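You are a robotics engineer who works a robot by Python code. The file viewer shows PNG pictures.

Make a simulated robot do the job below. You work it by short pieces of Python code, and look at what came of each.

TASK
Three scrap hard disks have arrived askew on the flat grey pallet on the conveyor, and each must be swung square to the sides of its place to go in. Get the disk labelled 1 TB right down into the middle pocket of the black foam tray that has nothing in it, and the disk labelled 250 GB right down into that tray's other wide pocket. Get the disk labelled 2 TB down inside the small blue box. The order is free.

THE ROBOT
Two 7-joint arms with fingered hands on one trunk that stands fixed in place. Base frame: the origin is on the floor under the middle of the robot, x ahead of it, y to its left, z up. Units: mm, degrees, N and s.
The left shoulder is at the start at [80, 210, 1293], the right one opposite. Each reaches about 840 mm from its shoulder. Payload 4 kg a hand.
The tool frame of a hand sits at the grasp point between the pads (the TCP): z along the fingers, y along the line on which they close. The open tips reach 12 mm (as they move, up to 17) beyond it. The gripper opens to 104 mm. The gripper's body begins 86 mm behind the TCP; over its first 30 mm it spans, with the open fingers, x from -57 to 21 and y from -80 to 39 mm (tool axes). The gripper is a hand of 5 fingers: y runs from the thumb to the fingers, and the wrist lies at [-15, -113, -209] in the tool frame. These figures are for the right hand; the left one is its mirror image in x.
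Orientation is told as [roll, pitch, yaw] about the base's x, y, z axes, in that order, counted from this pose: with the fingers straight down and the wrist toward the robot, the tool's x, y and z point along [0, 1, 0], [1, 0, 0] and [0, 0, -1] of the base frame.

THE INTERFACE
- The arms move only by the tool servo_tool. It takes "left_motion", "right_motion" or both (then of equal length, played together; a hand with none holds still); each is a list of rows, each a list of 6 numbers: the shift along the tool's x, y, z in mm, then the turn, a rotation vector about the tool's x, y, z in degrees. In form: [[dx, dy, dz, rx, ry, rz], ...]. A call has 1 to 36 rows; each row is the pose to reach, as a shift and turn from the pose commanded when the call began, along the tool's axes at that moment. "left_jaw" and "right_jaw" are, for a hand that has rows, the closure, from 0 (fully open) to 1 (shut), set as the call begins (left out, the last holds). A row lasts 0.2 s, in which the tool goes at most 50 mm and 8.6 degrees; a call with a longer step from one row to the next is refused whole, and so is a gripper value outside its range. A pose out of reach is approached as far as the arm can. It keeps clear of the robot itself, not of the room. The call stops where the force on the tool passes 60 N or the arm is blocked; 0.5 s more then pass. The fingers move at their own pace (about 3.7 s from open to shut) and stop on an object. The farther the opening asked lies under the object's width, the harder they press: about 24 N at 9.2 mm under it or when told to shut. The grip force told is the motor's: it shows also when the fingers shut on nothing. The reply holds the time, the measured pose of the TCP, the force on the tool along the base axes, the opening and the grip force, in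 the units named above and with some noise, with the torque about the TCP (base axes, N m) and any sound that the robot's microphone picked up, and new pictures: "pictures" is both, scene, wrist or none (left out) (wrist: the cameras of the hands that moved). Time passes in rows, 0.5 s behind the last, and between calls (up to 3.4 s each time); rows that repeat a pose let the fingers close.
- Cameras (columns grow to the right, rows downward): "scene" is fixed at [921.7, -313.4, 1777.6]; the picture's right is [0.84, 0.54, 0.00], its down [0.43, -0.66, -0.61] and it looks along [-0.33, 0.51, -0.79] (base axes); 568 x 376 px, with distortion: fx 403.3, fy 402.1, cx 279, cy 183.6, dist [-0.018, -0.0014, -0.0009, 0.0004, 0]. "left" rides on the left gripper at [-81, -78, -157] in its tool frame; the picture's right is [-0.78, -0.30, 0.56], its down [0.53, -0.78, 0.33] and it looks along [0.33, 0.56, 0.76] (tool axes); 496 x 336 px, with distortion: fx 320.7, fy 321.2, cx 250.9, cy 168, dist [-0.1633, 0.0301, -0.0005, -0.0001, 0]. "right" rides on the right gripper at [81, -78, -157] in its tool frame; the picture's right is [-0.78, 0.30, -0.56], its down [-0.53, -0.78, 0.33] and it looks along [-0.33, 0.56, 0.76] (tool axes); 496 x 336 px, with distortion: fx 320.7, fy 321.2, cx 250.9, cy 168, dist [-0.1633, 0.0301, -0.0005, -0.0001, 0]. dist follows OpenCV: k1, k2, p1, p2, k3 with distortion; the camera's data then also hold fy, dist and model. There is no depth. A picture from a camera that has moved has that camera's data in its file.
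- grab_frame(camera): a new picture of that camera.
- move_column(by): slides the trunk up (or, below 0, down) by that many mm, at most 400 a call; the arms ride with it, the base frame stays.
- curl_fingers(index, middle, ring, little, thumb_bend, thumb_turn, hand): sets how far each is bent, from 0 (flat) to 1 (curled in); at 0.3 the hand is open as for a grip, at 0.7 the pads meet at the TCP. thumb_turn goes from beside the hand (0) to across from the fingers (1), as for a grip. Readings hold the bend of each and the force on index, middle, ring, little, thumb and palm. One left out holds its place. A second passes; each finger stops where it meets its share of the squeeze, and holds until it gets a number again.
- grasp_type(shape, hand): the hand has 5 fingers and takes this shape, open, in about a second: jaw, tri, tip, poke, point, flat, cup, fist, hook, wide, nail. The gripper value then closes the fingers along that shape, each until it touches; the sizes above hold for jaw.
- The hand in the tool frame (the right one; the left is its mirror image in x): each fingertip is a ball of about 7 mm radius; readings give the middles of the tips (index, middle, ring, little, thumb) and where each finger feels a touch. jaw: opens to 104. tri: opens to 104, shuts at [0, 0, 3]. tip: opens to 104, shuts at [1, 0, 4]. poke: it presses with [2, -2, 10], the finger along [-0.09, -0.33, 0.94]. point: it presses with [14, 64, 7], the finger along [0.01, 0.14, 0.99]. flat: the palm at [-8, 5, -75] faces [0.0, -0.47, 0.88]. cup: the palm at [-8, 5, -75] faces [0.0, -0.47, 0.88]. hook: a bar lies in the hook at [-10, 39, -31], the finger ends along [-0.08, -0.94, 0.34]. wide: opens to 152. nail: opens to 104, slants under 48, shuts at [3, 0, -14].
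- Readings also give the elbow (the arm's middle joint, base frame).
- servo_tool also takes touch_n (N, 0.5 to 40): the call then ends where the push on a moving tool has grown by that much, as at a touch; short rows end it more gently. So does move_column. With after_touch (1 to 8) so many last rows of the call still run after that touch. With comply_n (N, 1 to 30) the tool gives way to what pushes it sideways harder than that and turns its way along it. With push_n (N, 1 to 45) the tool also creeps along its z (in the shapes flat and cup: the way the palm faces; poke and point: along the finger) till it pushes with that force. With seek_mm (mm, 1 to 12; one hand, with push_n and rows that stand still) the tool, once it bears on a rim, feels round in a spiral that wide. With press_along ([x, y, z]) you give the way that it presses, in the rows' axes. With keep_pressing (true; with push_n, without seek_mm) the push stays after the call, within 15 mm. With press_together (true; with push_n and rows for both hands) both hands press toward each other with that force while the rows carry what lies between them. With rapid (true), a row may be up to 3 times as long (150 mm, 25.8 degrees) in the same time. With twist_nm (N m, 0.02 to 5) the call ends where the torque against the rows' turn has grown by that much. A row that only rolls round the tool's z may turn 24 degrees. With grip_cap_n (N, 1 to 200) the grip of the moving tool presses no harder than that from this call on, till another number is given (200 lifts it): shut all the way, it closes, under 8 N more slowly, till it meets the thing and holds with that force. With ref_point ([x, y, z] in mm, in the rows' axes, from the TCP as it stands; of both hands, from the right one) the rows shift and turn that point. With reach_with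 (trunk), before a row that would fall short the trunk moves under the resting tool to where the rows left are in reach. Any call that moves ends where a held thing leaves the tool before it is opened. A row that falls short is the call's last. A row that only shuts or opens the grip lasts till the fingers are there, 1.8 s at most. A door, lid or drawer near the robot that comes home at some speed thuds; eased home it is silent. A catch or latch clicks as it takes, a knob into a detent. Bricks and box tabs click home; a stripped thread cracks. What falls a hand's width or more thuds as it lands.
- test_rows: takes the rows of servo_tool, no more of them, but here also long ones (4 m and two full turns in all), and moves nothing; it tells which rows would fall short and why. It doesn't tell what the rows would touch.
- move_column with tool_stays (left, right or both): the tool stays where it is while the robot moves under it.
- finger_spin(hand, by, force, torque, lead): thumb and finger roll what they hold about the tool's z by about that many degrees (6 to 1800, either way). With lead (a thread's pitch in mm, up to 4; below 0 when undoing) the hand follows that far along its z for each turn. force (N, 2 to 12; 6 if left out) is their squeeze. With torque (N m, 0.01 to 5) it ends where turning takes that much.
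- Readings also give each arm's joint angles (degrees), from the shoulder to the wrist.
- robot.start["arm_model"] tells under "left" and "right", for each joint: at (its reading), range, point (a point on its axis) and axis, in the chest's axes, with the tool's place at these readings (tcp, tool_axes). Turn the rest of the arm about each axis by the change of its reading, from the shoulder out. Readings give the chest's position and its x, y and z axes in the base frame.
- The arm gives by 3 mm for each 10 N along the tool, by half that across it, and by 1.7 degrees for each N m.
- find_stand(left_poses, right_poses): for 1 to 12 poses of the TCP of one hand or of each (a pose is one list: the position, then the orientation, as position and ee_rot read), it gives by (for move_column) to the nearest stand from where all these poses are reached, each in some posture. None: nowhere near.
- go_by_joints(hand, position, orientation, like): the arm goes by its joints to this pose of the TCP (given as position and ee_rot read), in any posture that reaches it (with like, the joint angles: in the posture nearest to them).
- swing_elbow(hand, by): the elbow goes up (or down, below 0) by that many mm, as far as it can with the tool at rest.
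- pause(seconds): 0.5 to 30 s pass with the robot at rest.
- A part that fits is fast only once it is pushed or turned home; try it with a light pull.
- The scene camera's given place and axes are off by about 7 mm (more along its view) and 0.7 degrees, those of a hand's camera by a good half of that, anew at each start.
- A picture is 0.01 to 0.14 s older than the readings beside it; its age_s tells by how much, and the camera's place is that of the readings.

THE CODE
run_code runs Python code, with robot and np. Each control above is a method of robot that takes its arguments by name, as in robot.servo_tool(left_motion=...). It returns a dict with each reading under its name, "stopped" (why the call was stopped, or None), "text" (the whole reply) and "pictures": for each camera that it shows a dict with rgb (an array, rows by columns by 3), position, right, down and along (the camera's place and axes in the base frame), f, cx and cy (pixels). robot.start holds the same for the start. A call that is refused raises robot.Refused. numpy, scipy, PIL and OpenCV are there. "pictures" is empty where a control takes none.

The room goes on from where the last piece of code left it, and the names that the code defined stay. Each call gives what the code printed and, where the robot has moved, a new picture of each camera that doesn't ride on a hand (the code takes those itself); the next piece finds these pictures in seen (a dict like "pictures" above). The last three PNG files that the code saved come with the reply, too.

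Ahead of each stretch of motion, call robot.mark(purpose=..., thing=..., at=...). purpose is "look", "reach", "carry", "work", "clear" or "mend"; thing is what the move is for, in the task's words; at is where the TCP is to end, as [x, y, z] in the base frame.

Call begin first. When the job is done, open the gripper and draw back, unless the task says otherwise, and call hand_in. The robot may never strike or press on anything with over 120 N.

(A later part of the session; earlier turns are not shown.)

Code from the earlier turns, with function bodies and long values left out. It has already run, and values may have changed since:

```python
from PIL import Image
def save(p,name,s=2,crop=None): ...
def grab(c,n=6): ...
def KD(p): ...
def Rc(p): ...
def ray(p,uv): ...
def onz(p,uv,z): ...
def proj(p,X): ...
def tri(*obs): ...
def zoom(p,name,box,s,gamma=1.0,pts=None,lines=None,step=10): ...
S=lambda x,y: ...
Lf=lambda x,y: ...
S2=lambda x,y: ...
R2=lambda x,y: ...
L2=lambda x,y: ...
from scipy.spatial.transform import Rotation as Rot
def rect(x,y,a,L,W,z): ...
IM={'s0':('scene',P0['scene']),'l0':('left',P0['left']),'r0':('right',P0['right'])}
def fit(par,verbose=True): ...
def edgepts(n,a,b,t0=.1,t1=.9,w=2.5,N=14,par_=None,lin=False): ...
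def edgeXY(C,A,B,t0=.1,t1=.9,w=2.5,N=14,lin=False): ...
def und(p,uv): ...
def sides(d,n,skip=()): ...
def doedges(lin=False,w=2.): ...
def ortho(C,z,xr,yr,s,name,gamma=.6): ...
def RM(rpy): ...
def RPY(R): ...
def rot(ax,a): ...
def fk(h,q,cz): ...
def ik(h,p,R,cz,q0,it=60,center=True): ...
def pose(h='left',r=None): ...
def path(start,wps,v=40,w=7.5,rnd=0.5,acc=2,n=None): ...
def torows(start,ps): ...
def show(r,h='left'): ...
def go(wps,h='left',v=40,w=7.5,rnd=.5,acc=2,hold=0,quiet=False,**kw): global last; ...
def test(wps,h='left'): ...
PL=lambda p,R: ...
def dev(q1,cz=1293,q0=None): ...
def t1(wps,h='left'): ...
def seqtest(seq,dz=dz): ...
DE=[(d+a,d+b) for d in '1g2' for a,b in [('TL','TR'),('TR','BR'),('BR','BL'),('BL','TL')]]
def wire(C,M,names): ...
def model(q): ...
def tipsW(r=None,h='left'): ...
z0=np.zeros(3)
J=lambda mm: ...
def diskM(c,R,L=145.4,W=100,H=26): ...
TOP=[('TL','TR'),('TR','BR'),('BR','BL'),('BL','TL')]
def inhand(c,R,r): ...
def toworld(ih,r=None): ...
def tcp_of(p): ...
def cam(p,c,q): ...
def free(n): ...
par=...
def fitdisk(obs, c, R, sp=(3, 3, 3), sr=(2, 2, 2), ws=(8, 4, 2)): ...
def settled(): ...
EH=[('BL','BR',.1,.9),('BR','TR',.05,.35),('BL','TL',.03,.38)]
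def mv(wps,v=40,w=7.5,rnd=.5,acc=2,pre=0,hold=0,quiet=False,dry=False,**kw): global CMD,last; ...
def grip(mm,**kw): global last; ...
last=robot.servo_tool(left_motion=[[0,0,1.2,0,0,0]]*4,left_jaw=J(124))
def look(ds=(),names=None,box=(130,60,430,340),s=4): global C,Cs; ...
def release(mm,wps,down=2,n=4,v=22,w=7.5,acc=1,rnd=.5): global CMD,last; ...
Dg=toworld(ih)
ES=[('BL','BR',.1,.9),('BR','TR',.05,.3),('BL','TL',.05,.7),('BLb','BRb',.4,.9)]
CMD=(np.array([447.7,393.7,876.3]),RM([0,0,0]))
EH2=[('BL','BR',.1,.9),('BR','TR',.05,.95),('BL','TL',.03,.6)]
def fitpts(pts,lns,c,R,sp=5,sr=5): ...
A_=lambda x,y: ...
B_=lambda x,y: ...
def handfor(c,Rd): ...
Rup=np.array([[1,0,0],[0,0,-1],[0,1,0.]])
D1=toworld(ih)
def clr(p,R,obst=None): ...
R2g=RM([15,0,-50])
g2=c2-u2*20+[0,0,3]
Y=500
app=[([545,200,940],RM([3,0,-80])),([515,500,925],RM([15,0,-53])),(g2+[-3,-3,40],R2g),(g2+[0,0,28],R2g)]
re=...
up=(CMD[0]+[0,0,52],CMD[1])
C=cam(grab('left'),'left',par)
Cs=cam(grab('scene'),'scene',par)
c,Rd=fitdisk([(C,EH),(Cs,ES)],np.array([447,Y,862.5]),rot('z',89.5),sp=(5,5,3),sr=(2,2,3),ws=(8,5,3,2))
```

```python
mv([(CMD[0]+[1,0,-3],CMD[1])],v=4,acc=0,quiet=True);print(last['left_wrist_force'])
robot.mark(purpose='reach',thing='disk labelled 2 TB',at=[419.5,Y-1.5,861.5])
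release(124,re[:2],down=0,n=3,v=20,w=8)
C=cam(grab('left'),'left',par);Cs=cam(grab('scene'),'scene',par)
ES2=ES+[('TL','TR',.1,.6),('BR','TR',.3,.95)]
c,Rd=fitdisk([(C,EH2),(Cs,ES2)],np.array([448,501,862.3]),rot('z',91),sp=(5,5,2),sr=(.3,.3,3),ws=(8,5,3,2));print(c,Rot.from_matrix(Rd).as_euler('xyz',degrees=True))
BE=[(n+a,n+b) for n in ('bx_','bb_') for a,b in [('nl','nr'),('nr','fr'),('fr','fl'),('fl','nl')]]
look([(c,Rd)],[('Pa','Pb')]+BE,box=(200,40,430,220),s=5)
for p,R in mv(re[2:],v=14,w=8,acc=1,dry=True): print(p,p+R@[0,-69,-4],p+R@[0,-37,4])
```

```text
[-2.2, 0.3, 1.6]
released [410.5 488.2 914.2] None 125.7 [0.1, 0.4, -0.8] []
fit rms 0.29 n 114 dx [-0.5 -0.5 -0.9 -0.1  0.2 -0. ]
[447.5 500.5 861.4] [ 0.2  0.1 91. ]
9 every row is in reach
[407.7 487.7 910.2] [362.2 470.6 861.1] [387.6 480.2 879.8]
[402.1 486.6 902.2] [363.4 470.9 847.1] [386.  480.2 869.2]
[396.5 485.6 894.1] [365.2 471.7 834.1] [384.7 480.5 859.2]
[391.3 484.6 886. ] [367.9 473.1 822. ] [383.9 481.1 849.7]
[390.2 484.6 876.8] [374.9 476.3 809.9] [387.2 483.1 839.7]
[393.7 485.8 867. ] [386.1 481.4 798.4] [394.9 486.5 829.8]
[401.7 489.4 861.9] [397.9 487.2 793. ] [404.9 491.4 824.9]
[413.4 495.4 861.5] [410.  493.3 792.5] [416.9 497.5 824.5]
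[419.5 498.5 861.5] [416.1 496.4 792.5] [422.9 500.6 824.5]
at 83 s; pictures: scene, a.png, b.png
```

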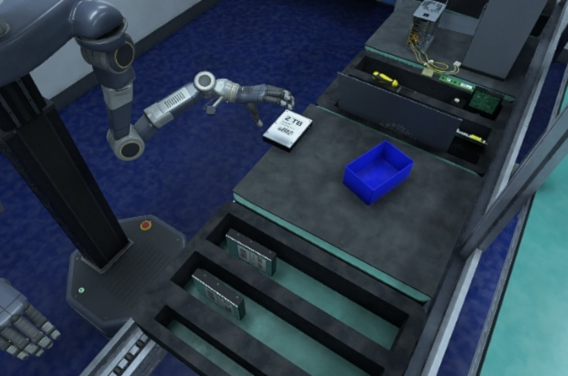

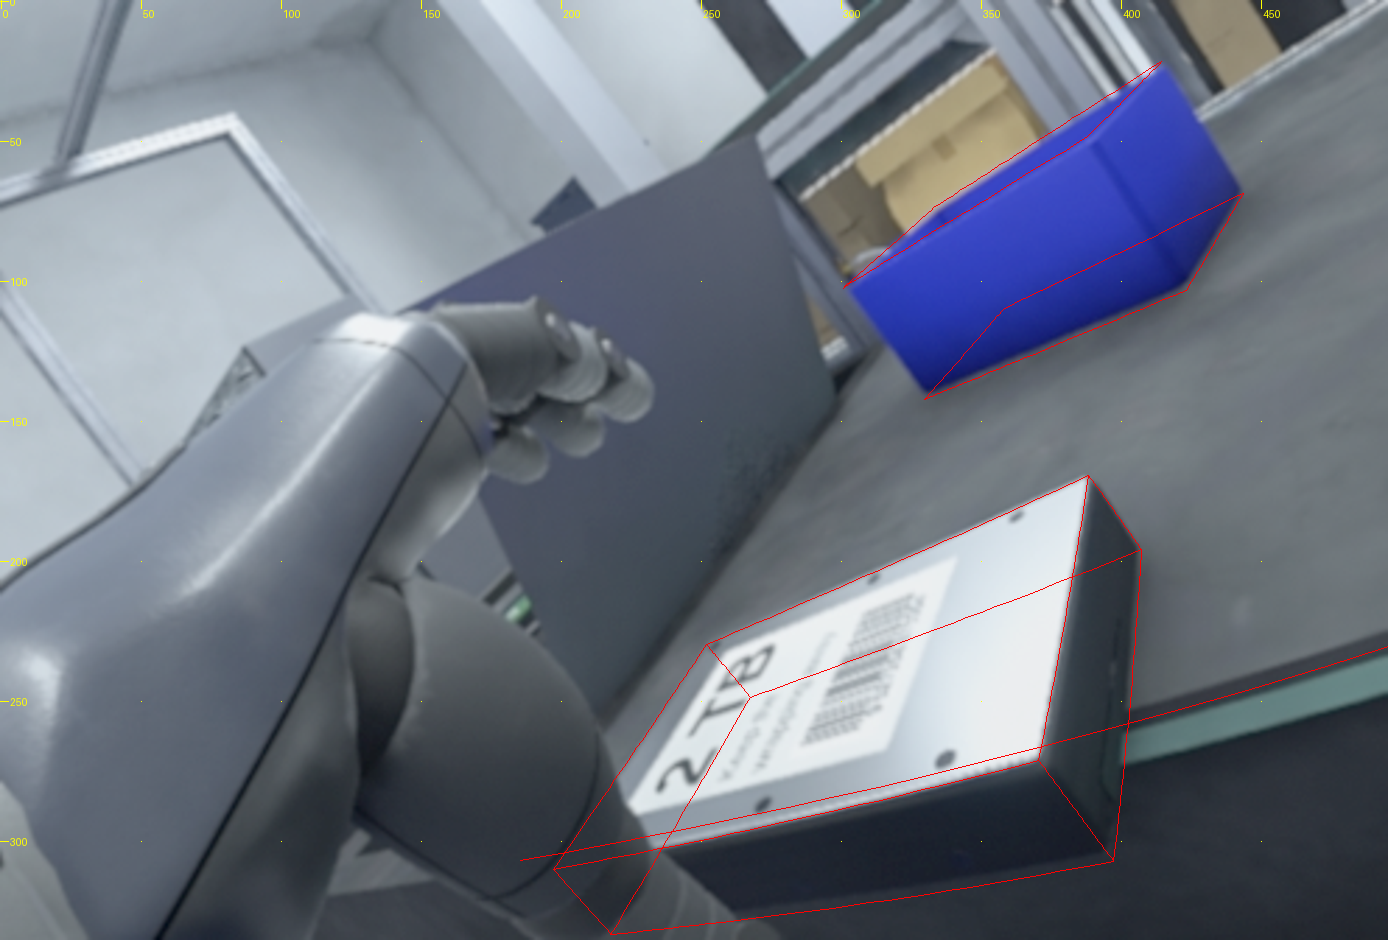

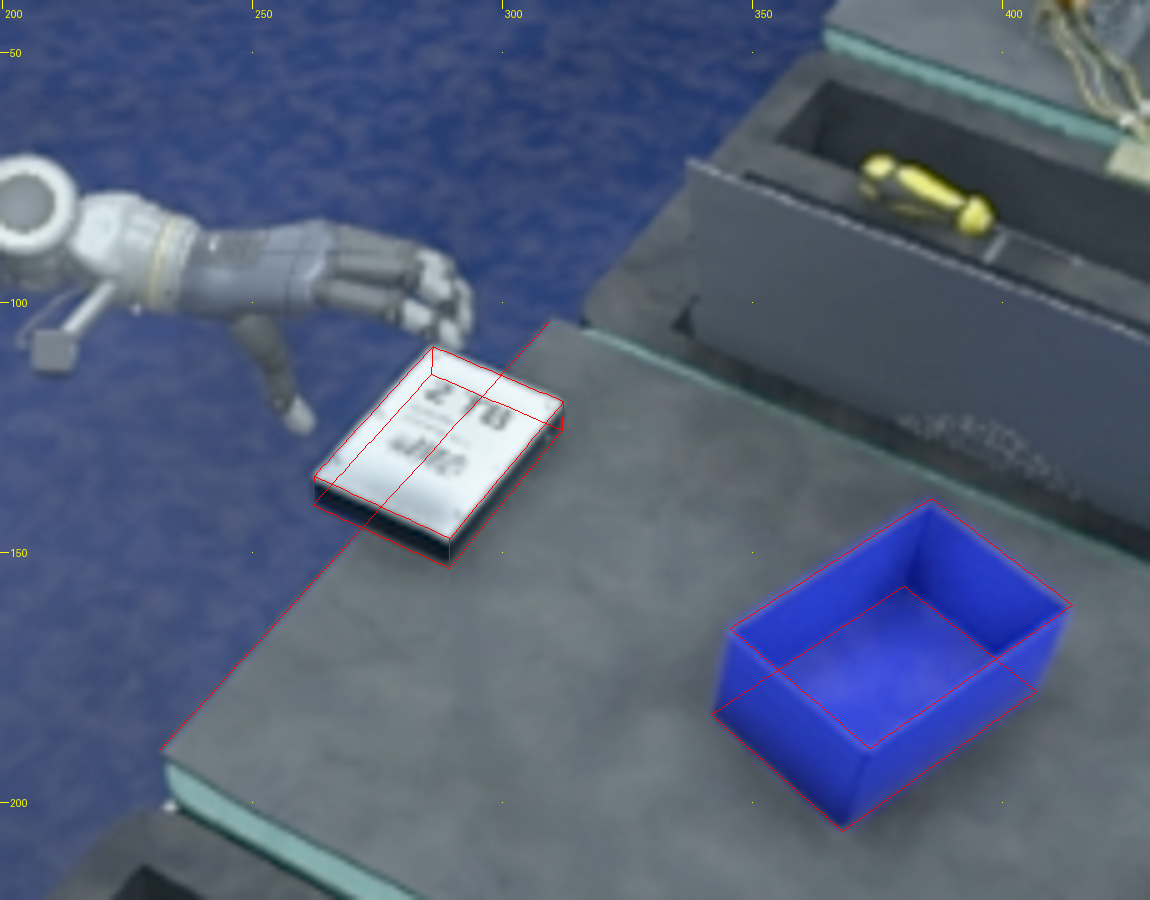

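```python
Rh=RM([0,-90,32])
mv([([386,Y-16,882],RM([0,-75,28])),([394,Y-14,861.5],Rh),([420.5,Y-1.5,861.7],Rh)],v=14,w=8,acc=1,jaw=J(56),quiet=True);print(last['stopped'],last['left_wrist_force'],last['left_finger forces'],CMD[0],pose()[0])
grip(0)
look([(c,Rd)],[('Pa','Pb')],box=(200,40,430,220),s=5)
ih=(CMD[1].T@(c-CMD[0]),CMD[1].T@Rd);print(ih[0])
ub=rot('z',par['ba'])[:,0];nb=rot('z',par['ba']-90)[:,0];Rbox=np.array([ub,[0,0,1],nb]).T;print(np.linalg.det(Rbox))
cb=np.array([par['bx'],par['by'],849+2.5+50.8])-nb*9
pT,RT=handfor(cb,Rbox);print(pT,RPY(RT))
cr=[([425,Y-3,912],RM([0,-82,32])),([520,482,1000],RM([17,-38,0])),(pT+[-45,0,108],RT),(pT+[0,0,97],RT)]
for p,R in mv(cr,v=28,w=7.5,rnd=.7,acc=3,dry=True):
    Q=np.array(list(diskM(p+R@ih[0],R@ih[1]).values()));print(p,'low',Q[Q[:,2].argmin()],'ymax',Q[:,1].max().round(),clr(p,R)[0])
```

```text
None [-0.5, 0.4, 0.5] [0.0, 0.1, 0.1, 0.1, 0.1, 0.1] [421.  497.7 861.7] [422.4 495.4 862.5]
t 87.3 stopped: None
  position [422.0, 495.7, 862.8]
  ee_rot [107.7, -89.7, -75.8]
  wrist_force [0.1, -0.2, 1.7]
  mean force [0.13, 0.31, 1.02]
  wrist_torque [0.14, 0.02, 0.0]
  opening 18.0
  grip_force 24.5
  bend [0.62, 0.62, 0.62, 0.67, 0.62, 1.0]
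  finger forces [13.3, 7.3, 4.1, 0.1, 22.7, 0.0]
  fingertips [[-5.0, 17.6, 4.8], [10.5, 17.6, 3.6], [27.0, 18.0, 0.2], [42.4, 13.1, -12.0], [-1.2, -16.9, 3.8]]
  touch [[-4.6, 13.4, 3.3], [12.0, 13.1, 3.3], [27.4, 13.5, -0.5], None, [-1.1, -11.9, 3.1]]
  joint angles [86.2, 0.0, -35.4, 58.1, 164.1, -71.3, -163.3]
  elbow [67.6, 196.6, 891.1]
  joints allow a turn about the tool's z of [30.0, 0.0]
  chest [2.2, -0.9, 1189.1] []
[-11.6  -0.3  23.9]
1.0000000000000002
[759.6 476.3 928.8] [ 30.9  -0.1 -19. ]
20 every row is in reach
[421.6 497.6 868.5] low [497.3 574.6 853. ] ymax 575.0 177
[422.9 497.4 882.1] low [498.1 574.  862.5] ymax 574.0 170
[426.2 496.8 901. ] low [500.4 572.5 875.2] ymax 573.0 160
[435.9 495.3 920.5] low [508.9 568.5 885.8] ymax 571.0 142
[450.1 493.  935.2] low [521.2 563.  891.1] ymax 570.0 124
[465.1 490.7 949.1] low [533.1 557.2 895.8] ymax 568.0 109
[480.  488.3 963. ] low [543.7 551.5 900.9] ymax 567.0 100
[495.  486.  976.8] low [553.2 545.9 906.7] ymax 564.0 98
[510.7 483.7 990.1] low [562.6 540.9 913.1] ymax 563.0 101
[ 530.7  482.  1000.4] low [576.1 538.5 918.9] ymax 562.0 106
[ 556.2  481.  1006.8] low [596.1 539.3 923.7] ymax 561.0 111
[ 583.3  480.1 1012. ] low [618.  541.1 928.5] ymax 560.0 116
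[ 610.5  479.3 1017.1] low [640.2 543.2 933.8] ymax 559.0 121
[ 637.7  478.5 1022.2] low [662.4 545.5 939.8] ymax 558.0 126
[ 664.9  477.7 1027.4] low [684.9 547.8 946.2] ymax 556.0 131
[ 692.1  477.  1032. ] low [707.8 550.2 952.7] ymax 554.0 133
[ 719.2  476.4 1033.2] low [732.1 551.8 955.5] ymax 553.0 132
[ 739.4  476.3 1030.3] low [751.6 552.2 953. ] ymax 552.0 132
[ 752.9  476.3 1027.4] low [764.9 552.3 950.1] ymax 552.0 132
[ 759.6  476.3 1025.8] low [771.6 552.3 948.5] ymax 552.0 132
at 87 s; pictures: scene, a.png, b.png
```

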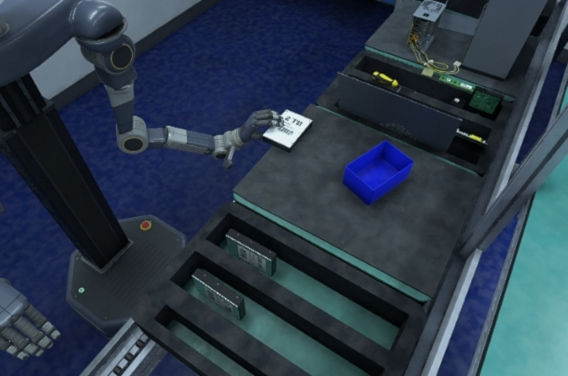

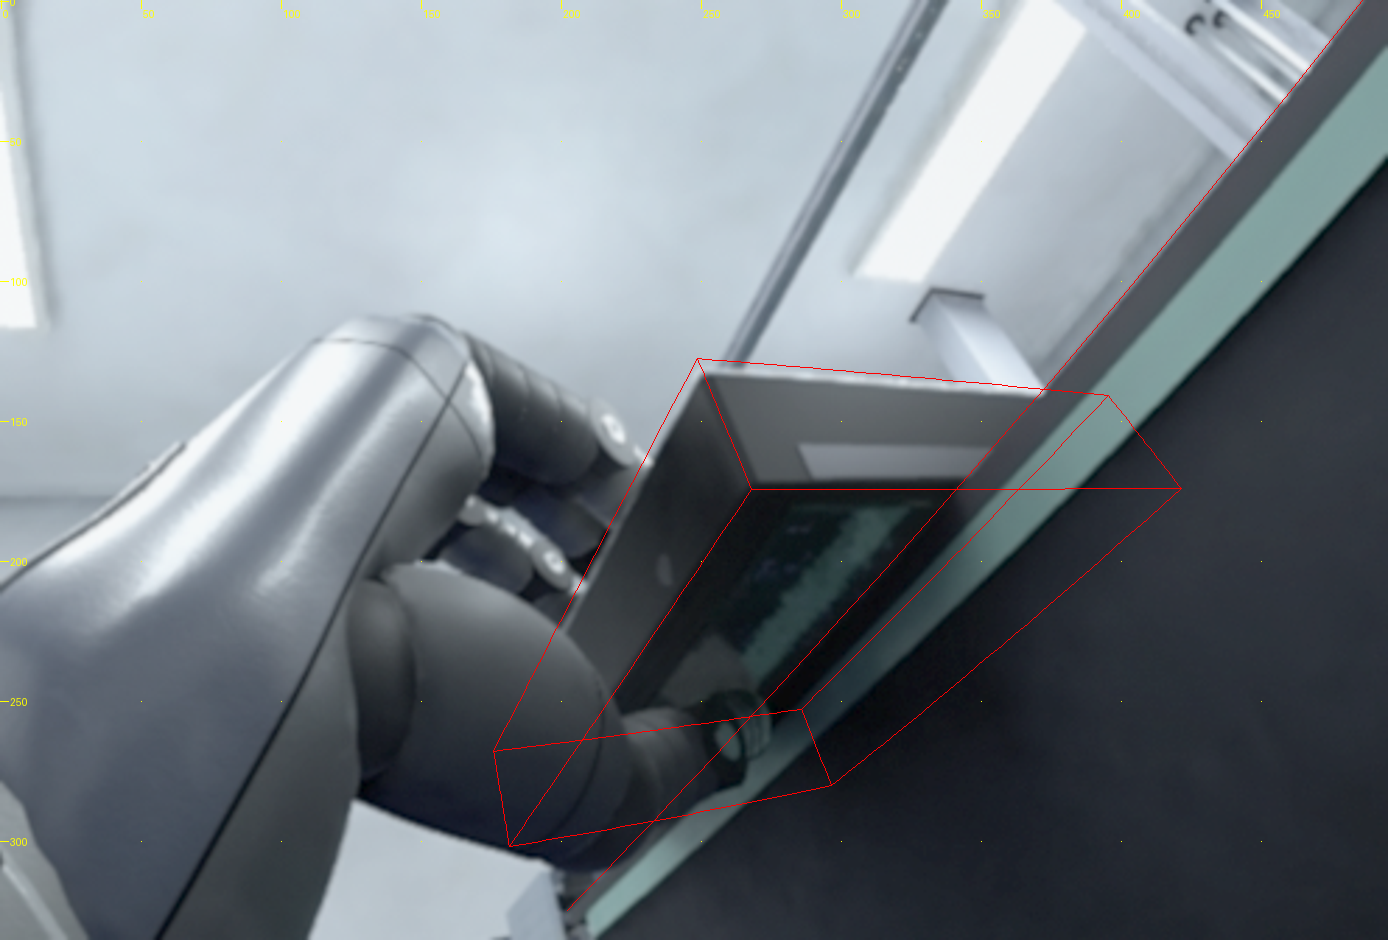

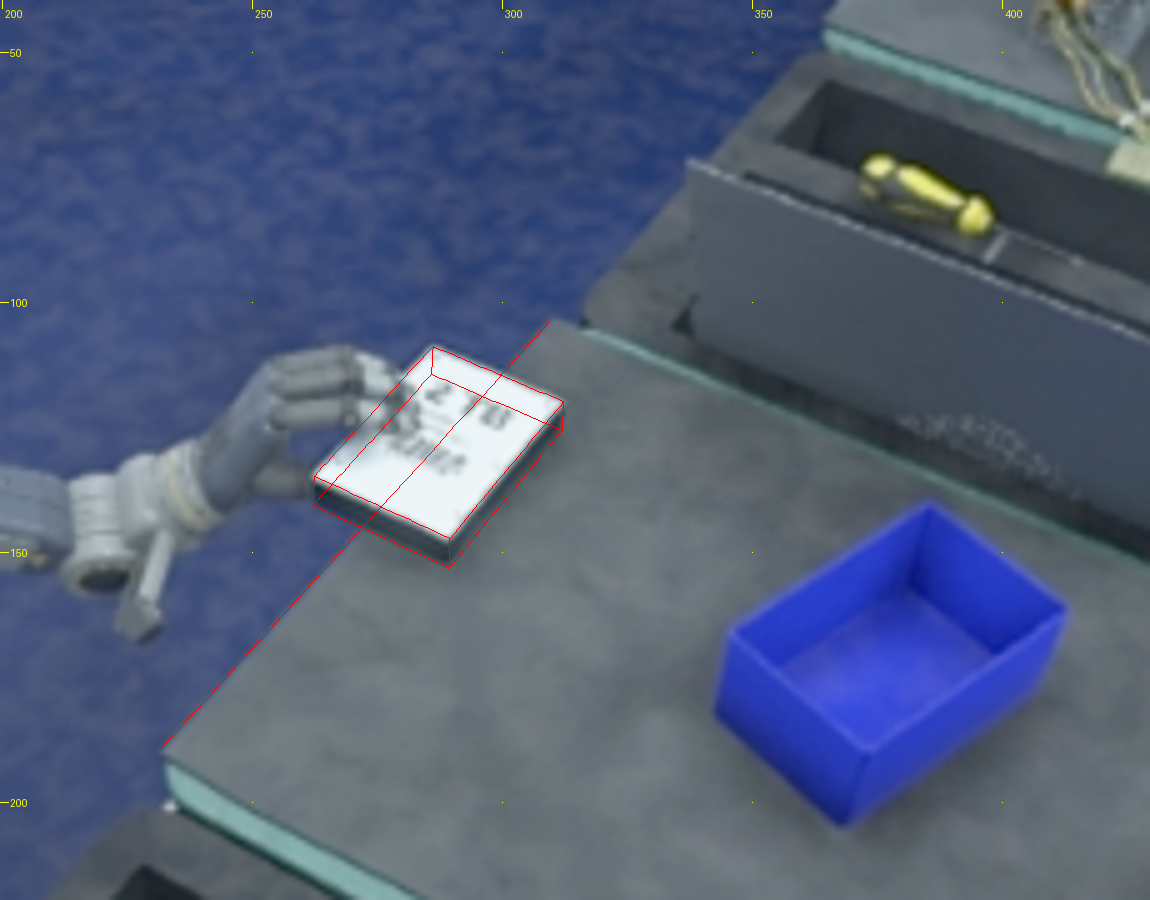

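```python
robot.mark(purpose='carry',thing='disk labelled 2 TB',at=[float(x) for x in pT])
cr=[([425,Y-4,912],RM([0,-82,30])),([520,482,1005],RM([17,-38,0])),(pT+[-45,0,114],RT),(pT+[0,0,99],RT)]
mv(cr,v=28,w=7.5,rnd=.7,acc=3,dry=True)
mv(cr,v=28,w=7.5,rnd=.7,acc=3)
look([toworld(ih)],BE[:4],box=(320,90,450,220),s=8)
```

```text
20 every row is in reach
20 rows; est [ 759.5  476.  1027.6]
t 92.1 stopped: None
  position [759.9, 476.3, 1027.6]
  ee_rot [30.9, -0.3, -18.9]
  wrist_force [0.4, -0.3, -5.8]
  wrist_torque [-0.05, -0.01, 0.03]
  opening 16.9
  grip_force 23.9
  bend [0.62, 0.63, 0.64, 0.67, 0.62, 1.0]
  finger forces [13.7, 5.7, 2.8, 0.1, 22.4, 0.0]
  fingertips [[-6.0, 16.8, 4.3], [10.6, 17.0, 4.3], [27.1, 16.0, -0.2], [42.4, 13.1, -12.0], [-1.1, -18.5, 2.9]]
  touch [[-6.5, 13.0, 4.5], [11.0, 12.3, 4.0], [26.4, 10.8, -0.5], None, [-0.9, -12.1, 3.3]]
  joint angles [28.6, 82.4, -34.2, 24.7, 34.4, -55.8, -44.0]
  elbow [331.3, 360.0, 1135.7]
  joints allow a turn about the tool's z of [10.0, -80.0]
  chest [3.6, 0.7, 1190.3] []
at 92 s; pictures: scene, a.png, b.png
```

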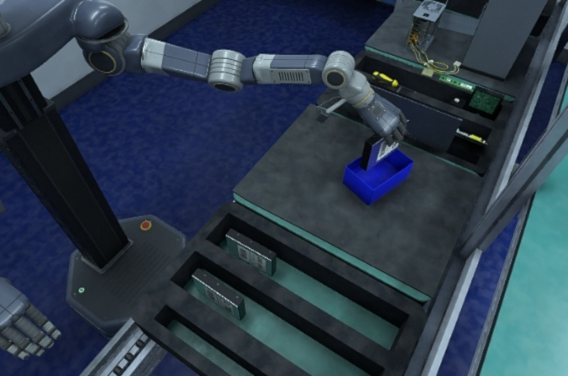

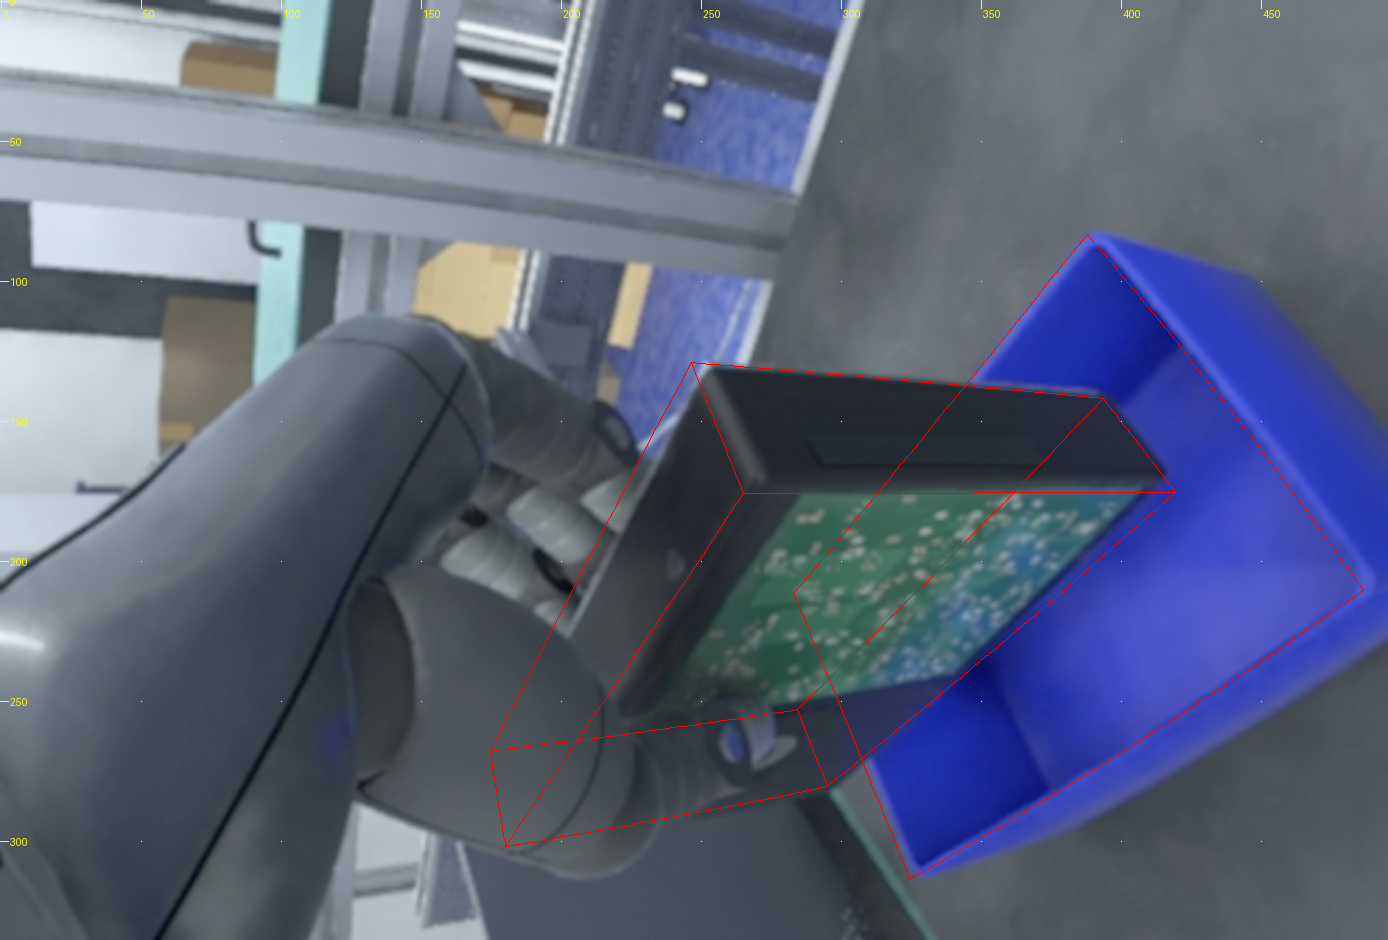

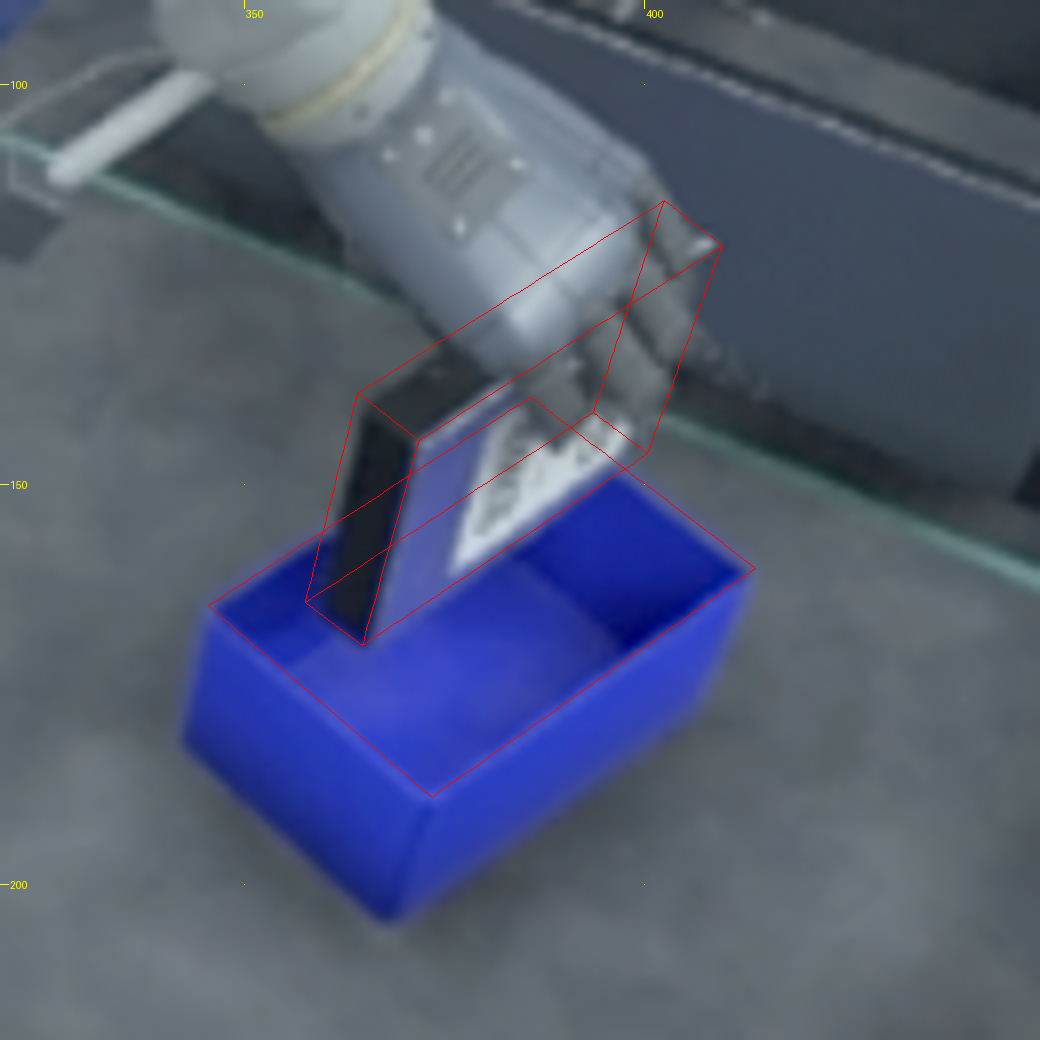

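```python
zoom(C,'a.png',(215,70,496,330),5,.75,step=20);zoom(Cs,'b.png',(330,105,430,215),10,.75,step=20)
```

```text
at 92 s; pictures: a.png, b.png
```

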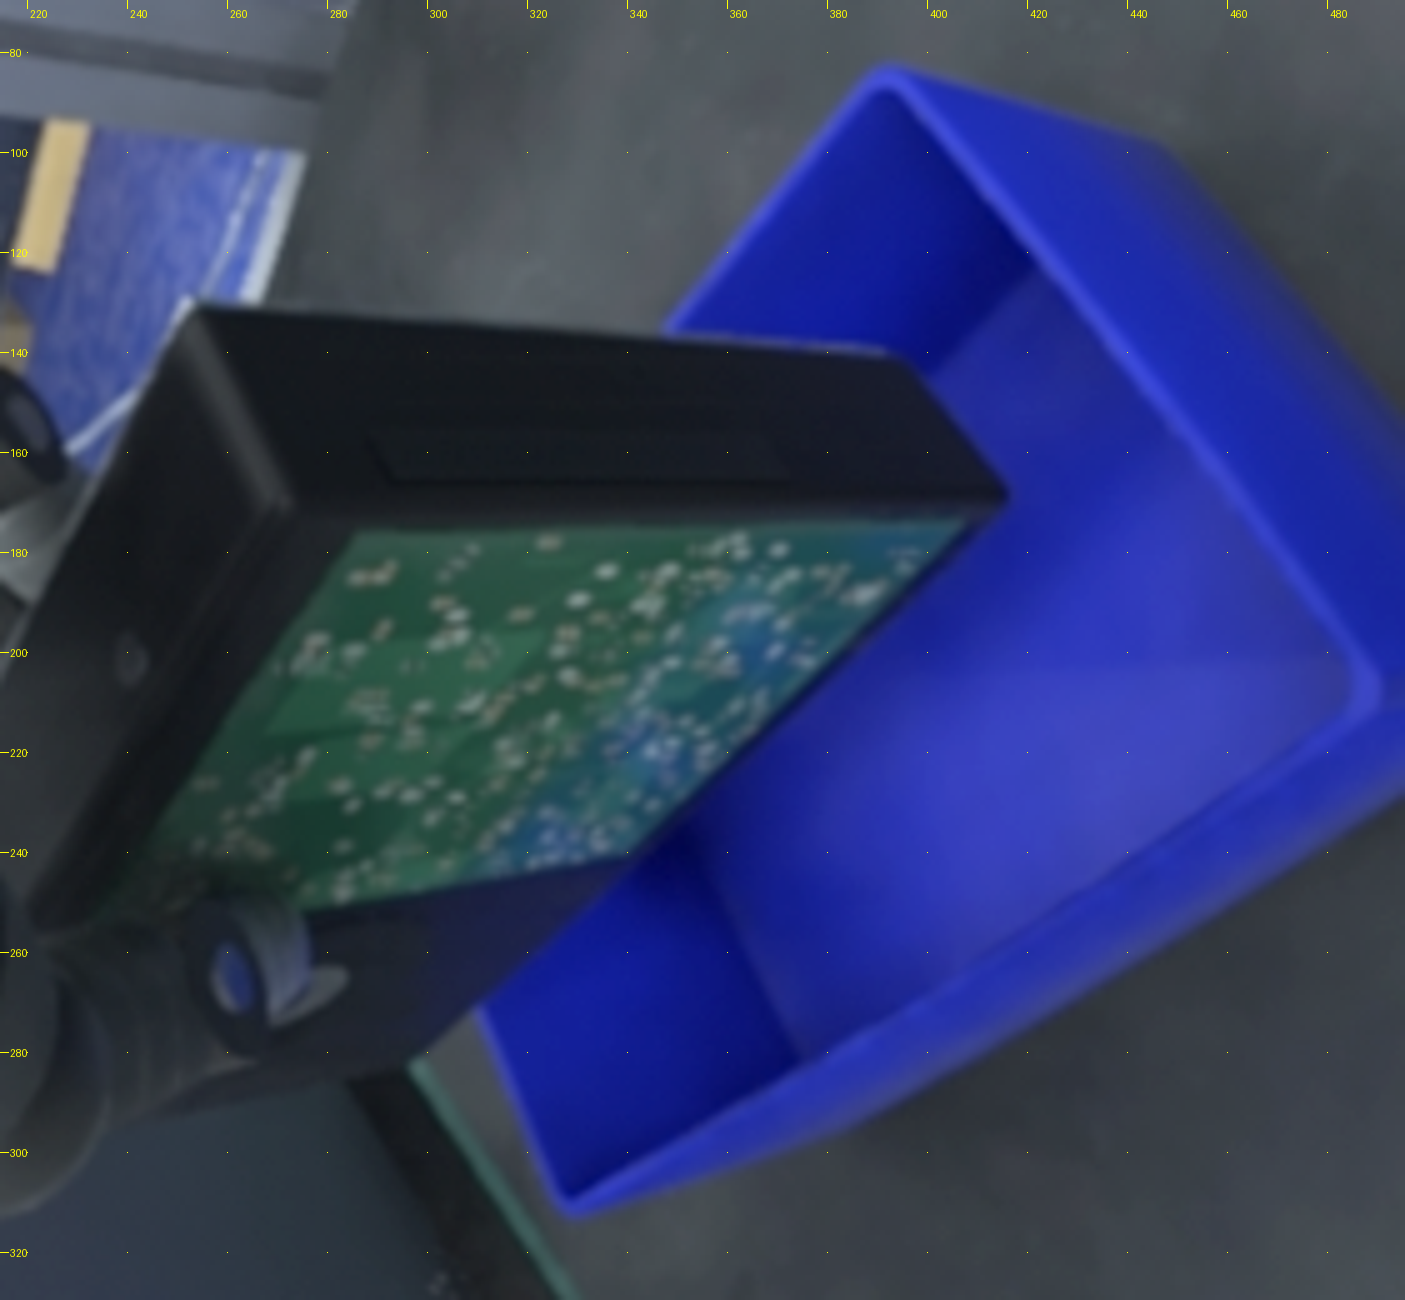

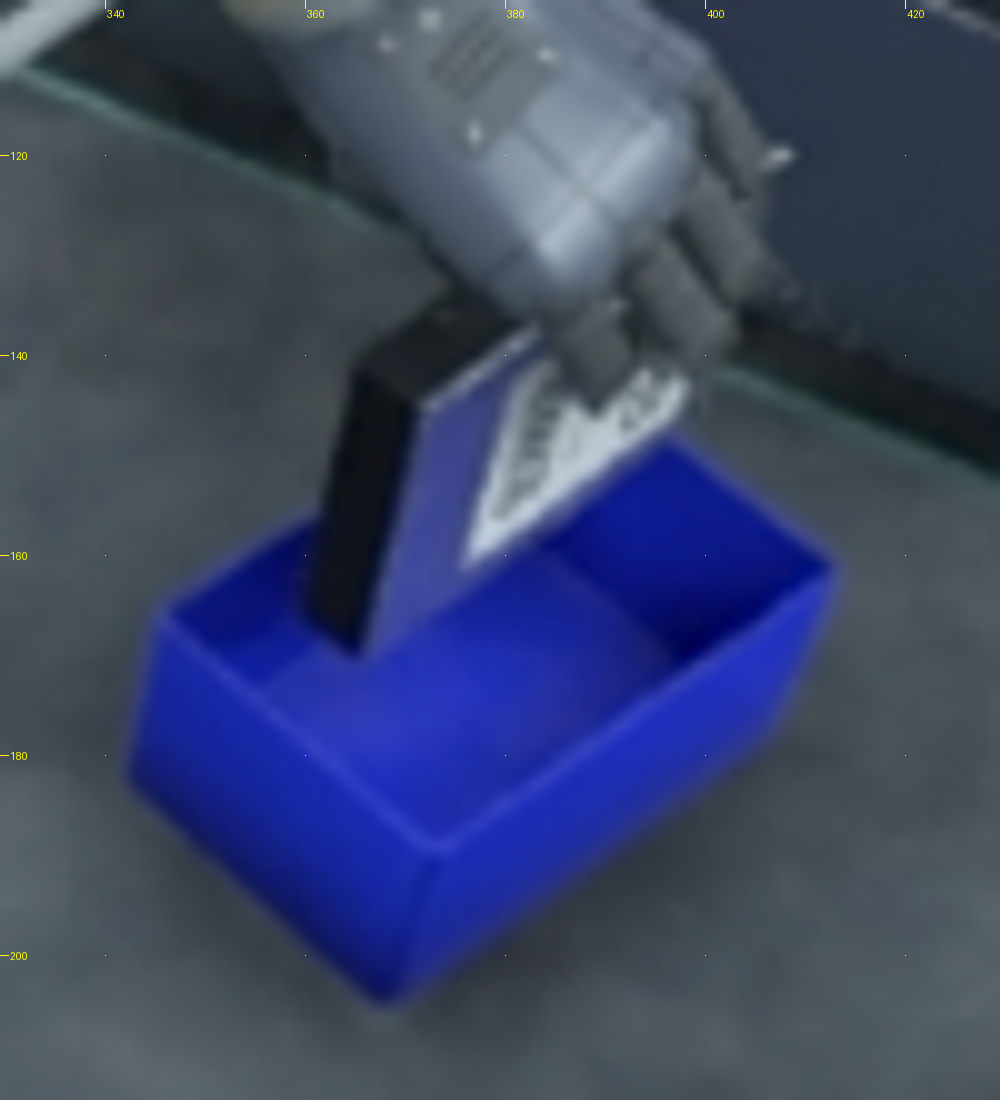

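```python
A_=lambda x,y:(x/5+214.5,y/5+69.5);B_=lambda x,y:(x/10+329.5,y/10+104.5)
pr={'BL':(A_(192,297),B_(422,411)),'BLb':(A_(283,503),B_(358,362)),'BR':(A_(895,346),B_(362,662)),'BRb':(A_(1012,495),B_(300,618)),
'fr':(A_(888,68),B_(437,856)),'nr':(A_(1382,695),B_(162,613)),'nl':(A_(566,1213),S(1093,284))}
o=np.array([par['bx'],par['by'],0]);loc=lambda X:np.array([(X-o)@ub,(X-o)@nb,X[2]])
for k,(a,b) in pr.items():
    X_,e=tri((C,a),(Cs,b));print(k,loc(X_),e[0],'hand only',loc(onz(C,a,X_[2])))
print('fl',loc(onz(Cs,B_(840,567),924)))
c2d,R2d=fitpts([(C,k,pr[k][0],1.5) for k in ('BL','BLb','BR','BRb')]+[(Cs,k,pr[k][1],.6) for k in ('BL','BLb','BR','BRb')]+[(C,'TRb',A_(415,1055),1.5),(Cs,'TL',B_(797,155),.6)],[(C,'TRb','TLb',A_(110,1132),1.5),(C,'BL','TL',A_(20,625),1.5)],*toworld(ih))
print(loc(c2d),Rot.from_matrix(Rbox.T@R2d).as_rotvec(degrees=True),{k:loc(v) for k,v in diskM(c2d,R2d).items()},settled()[0])
```

```text
BL [ -72.6    4.6 1047.9] 0.0 hand only [ -72.6    4.6 1047.9]
BLb [ -72.2  -17.8 1047. ] 0.1 hand only [ -72.   -17.8 1047. ]
BR [-72.5   6.9 950.4] 0.9 hand only [-73.5   6.5 950.4]
BRb [-72.3 -16.  947.5] 0.9 hand only [-73.2 -16.4 947.5]
fr [-84.   53.7 922.1] 0.4 hand only [-84.3  53.5 922.1]
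nr [-84.1 -53.3 923.7] 1.1 hand only [-85.2 -53.9 923.7]
nl [ 83.5 -53.4 922.1] 0.1 hand only [ 83.4 -53.4 922.1]
fl [ 82.3  53.6 924. ]
res [-0.9 -0.9  0.9  0.6 -1.3  0.2  0.8  0.9  1.7  0.2 -0.8 -1.   1.   1.4
 -1.   0.2  0.5  0.3 -0.4 -0.  -0.7 -0.5] dx [ 1.1  0.7 -3.8 -0.  -1.2  2.2 -0.2  0.6  0.5]
[  1.1  -7.8 997.3] [-1.3  2.2  0.3] {'TL': array([  74. ,    1.2, 1048. ]), 'TLb': array([  73.8,  -24.8, 1048.2]), 'TR': array([ 74.6,   3.4, 948. ]), 'TRb': array([ 74.4, -22.6, 946.6]), 'BR': array([-70.7,   9.1, 947.3]), 'BRb': array([-72.5, -16.8, 945.9]), 'BL': array([ -71.3,    6.9, 1047.2]), 'BLb': array([ -73.1,  -19.1, 1047.4])} [ 758.8  474.4 1026.6]
at 92 s; pictures: none, as the robot has not moved
```

```python
ps,Rs=settled();ih=(Rs.T@(c2d-ps),Rs.T@R2d)
pT,RT=handfor(o+ub*-.5+nb*-7+[0,0,902],Rbox);pT=pT+(CMD[0]-ps);RT=RT@Rs.T@CMD[1];print(pT,RPY(RT))
pp=path(CMD,[(np.r_[pT[:2],CMD[0][2]-15],RT)],v=5.2,acc=0);pp+=path(pp[-1],[(pT+[0,0,10],RT)],v=5,acc=0);pp+=path(pp[-1],[(pT-[0,0,10],RT)],v=3,acc=0)
rows=torows(CMD,pp);tt=robot.test_rows(left_motion=rows)['text'];print(len(rows),tt.split('\n')[0])
if tt.startswith('every'):
    last=robot.servo_tool(left_motion=rows,touch_n=6);show(last);CMD=((pose()[0]+settled()[0])/2,pose()[1]);print(loc(toworld(ih)[0]))
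look([toworld(ih)],BE[:4],box=(320,90,450,220),s=8)
```

```text
[760.3 474.2 932.3] [ 30.6   1.1 -21.2]
25 every row is in reach
t 97.6 stopped: stopped in row 25 (left hand): the force on the tool changed by as much as was asked; the commanded pose now lies on the row's line, as far along as the tool got
  position [760.9, 474.8, 929.4]
  ee_rot [30.6, 1.1, -21.1]
  wrist_force [-0.3, -0.4, -1.4]
  wrist_torque [0.01, -0.05, -0.02]
  opening 16.9
  grip_force 24.2
  bend [0.62, 0.63, 0.63, 0.67, 0.62, 1.0]
  finger forces [13.1, 6.1, 3.2, 0.1, 22.6, 0.0]
  fingertips [[-6.0, 16.8, 4.3], [12.5, 16.4, 4.1], [27.8, 16.5, -1.1], [42.4, 13.1, -12.0], [0.0, -17.8, 4.2]]
  touch [[-5.5, 12.4, 4.1], [11.6, 11.9, 3.6], [28.0, 11.5, -0.1], None, [-0.4, -12.9, 3.5]]
  joint angles [26.7, 75.7, -32.7, 18.0, 35.1, -45.3, -50.3]
  elbow [332.0, 348.3, 1100.9]
  joints allow a turn about the tool's z of [0.0, -80.0]
  chest [4.3, -0.2, 1190.4] []
[  2.   -6.5 900.1]
at 98 s; pictures: scene, a.png, b.png
```

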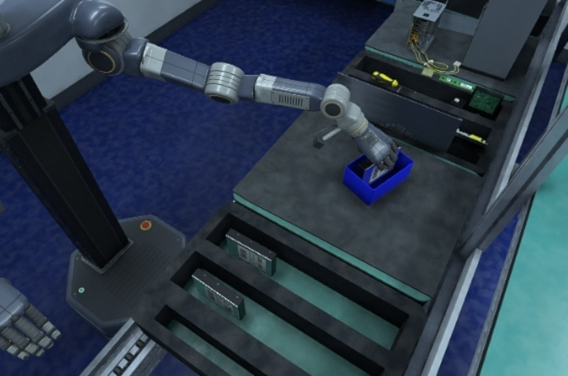

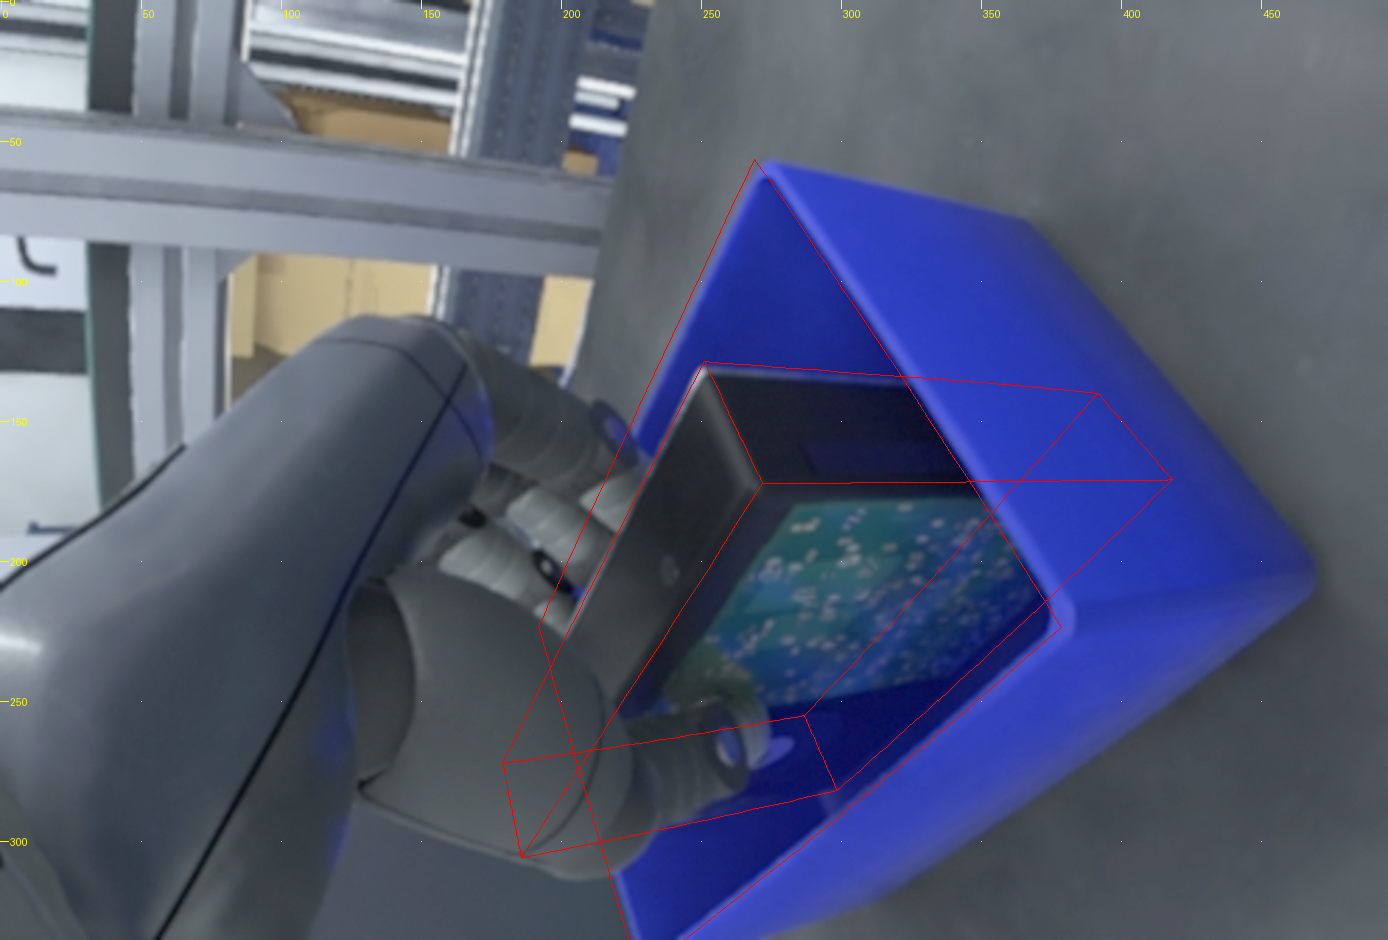

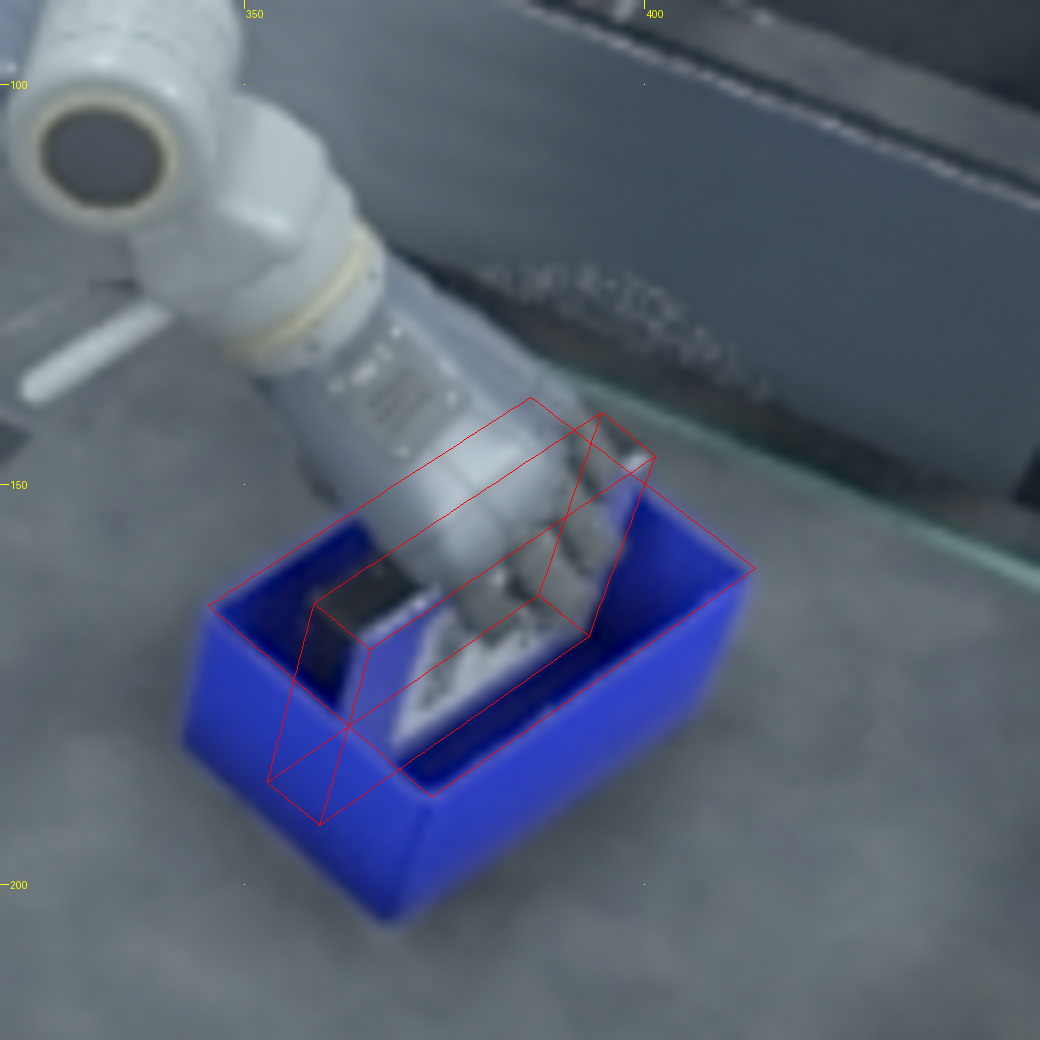

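```python
D2=toworld(ih)
up=(CMD[0]+[0,0,62]-ub*8,CMD[1]);back=[([690,440,1040],RM([24,0,-18])),([480,350,1070],RM([0,0,-5]))]
seqtest([up]+back,z0)
robot.mark(purpose='clear',thing='disk labelled 2 TB',at=[480,350,1070])
release(44,[up],down=.5)
mv(back,v=40,jaw=0)
show(last,'right') if False else None
C=cam(grab('left'),'left',par);Cs=cam(grab('scene'),'scene',par)
zoom(Cs,'a.png',(150,0,530,376),3.2,.65,step=100)
zoom(Cs,'b.png',(170,120,430,330),5,.65,lines=sum([wire(Cs,diskM(*d),TOP) for d in [(np.array([581,101,793.]),Rup),(np.array([581,-43,793.]),Rup),(o+nb*-7+[0,0,901.5],Rbox)]],[]),step=100)
df=np.abs(Cs['rgb'].astype(int)-IM['s1'][1]['rgb'].astype(int)).max(2);Image.fromarray(np.clip(df*4,0,255).astype(np.uint8)).resize((1136,752)).save('c.png')
```

```text
every row is in reach
released [758.6 466.7 991.5] None 42.3 [-0.6, -1.5, 0.1] []
10 rows; est [ 479.5  350.  1069.8]
t 103.8 stopped: None
  position [478.4, 349.4, 1069.1]
  ee_rot [0.0, 0.2, -5.1]
  wrist_force [-0.3, -0.4, -0.4]
  wrist_torque [0.01, -0.05, 0.03]
  opening 151.6
  grip_force 0.1
  bend [0.14, 0.16, 0.13, 0.0, 0.0, 1.0]
  finger forces [0.0, 0.0, 0.0, 0.0, 0.1, 0.1]
  fingertips [[-5.9, 82.1, -13.7], [11.2, 83.0, -13.6], [27.4, 83.2, -17.0], [44.6, 76.2, -36.2], [0.7, -83.4, -16.5]]
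  joint angles [54.2, 59.1, -30.1, 103.3, 49.4, -110.3, 2.8]
  elbow [217.6, 416.5, 1023.7]
  joints allow a turn about the tool's z of [110.0, -80.0]
  chest [1.7, -1.2, 1190.6] []
at 104 s; pictures: scene, a.png, b.png, c.png
```

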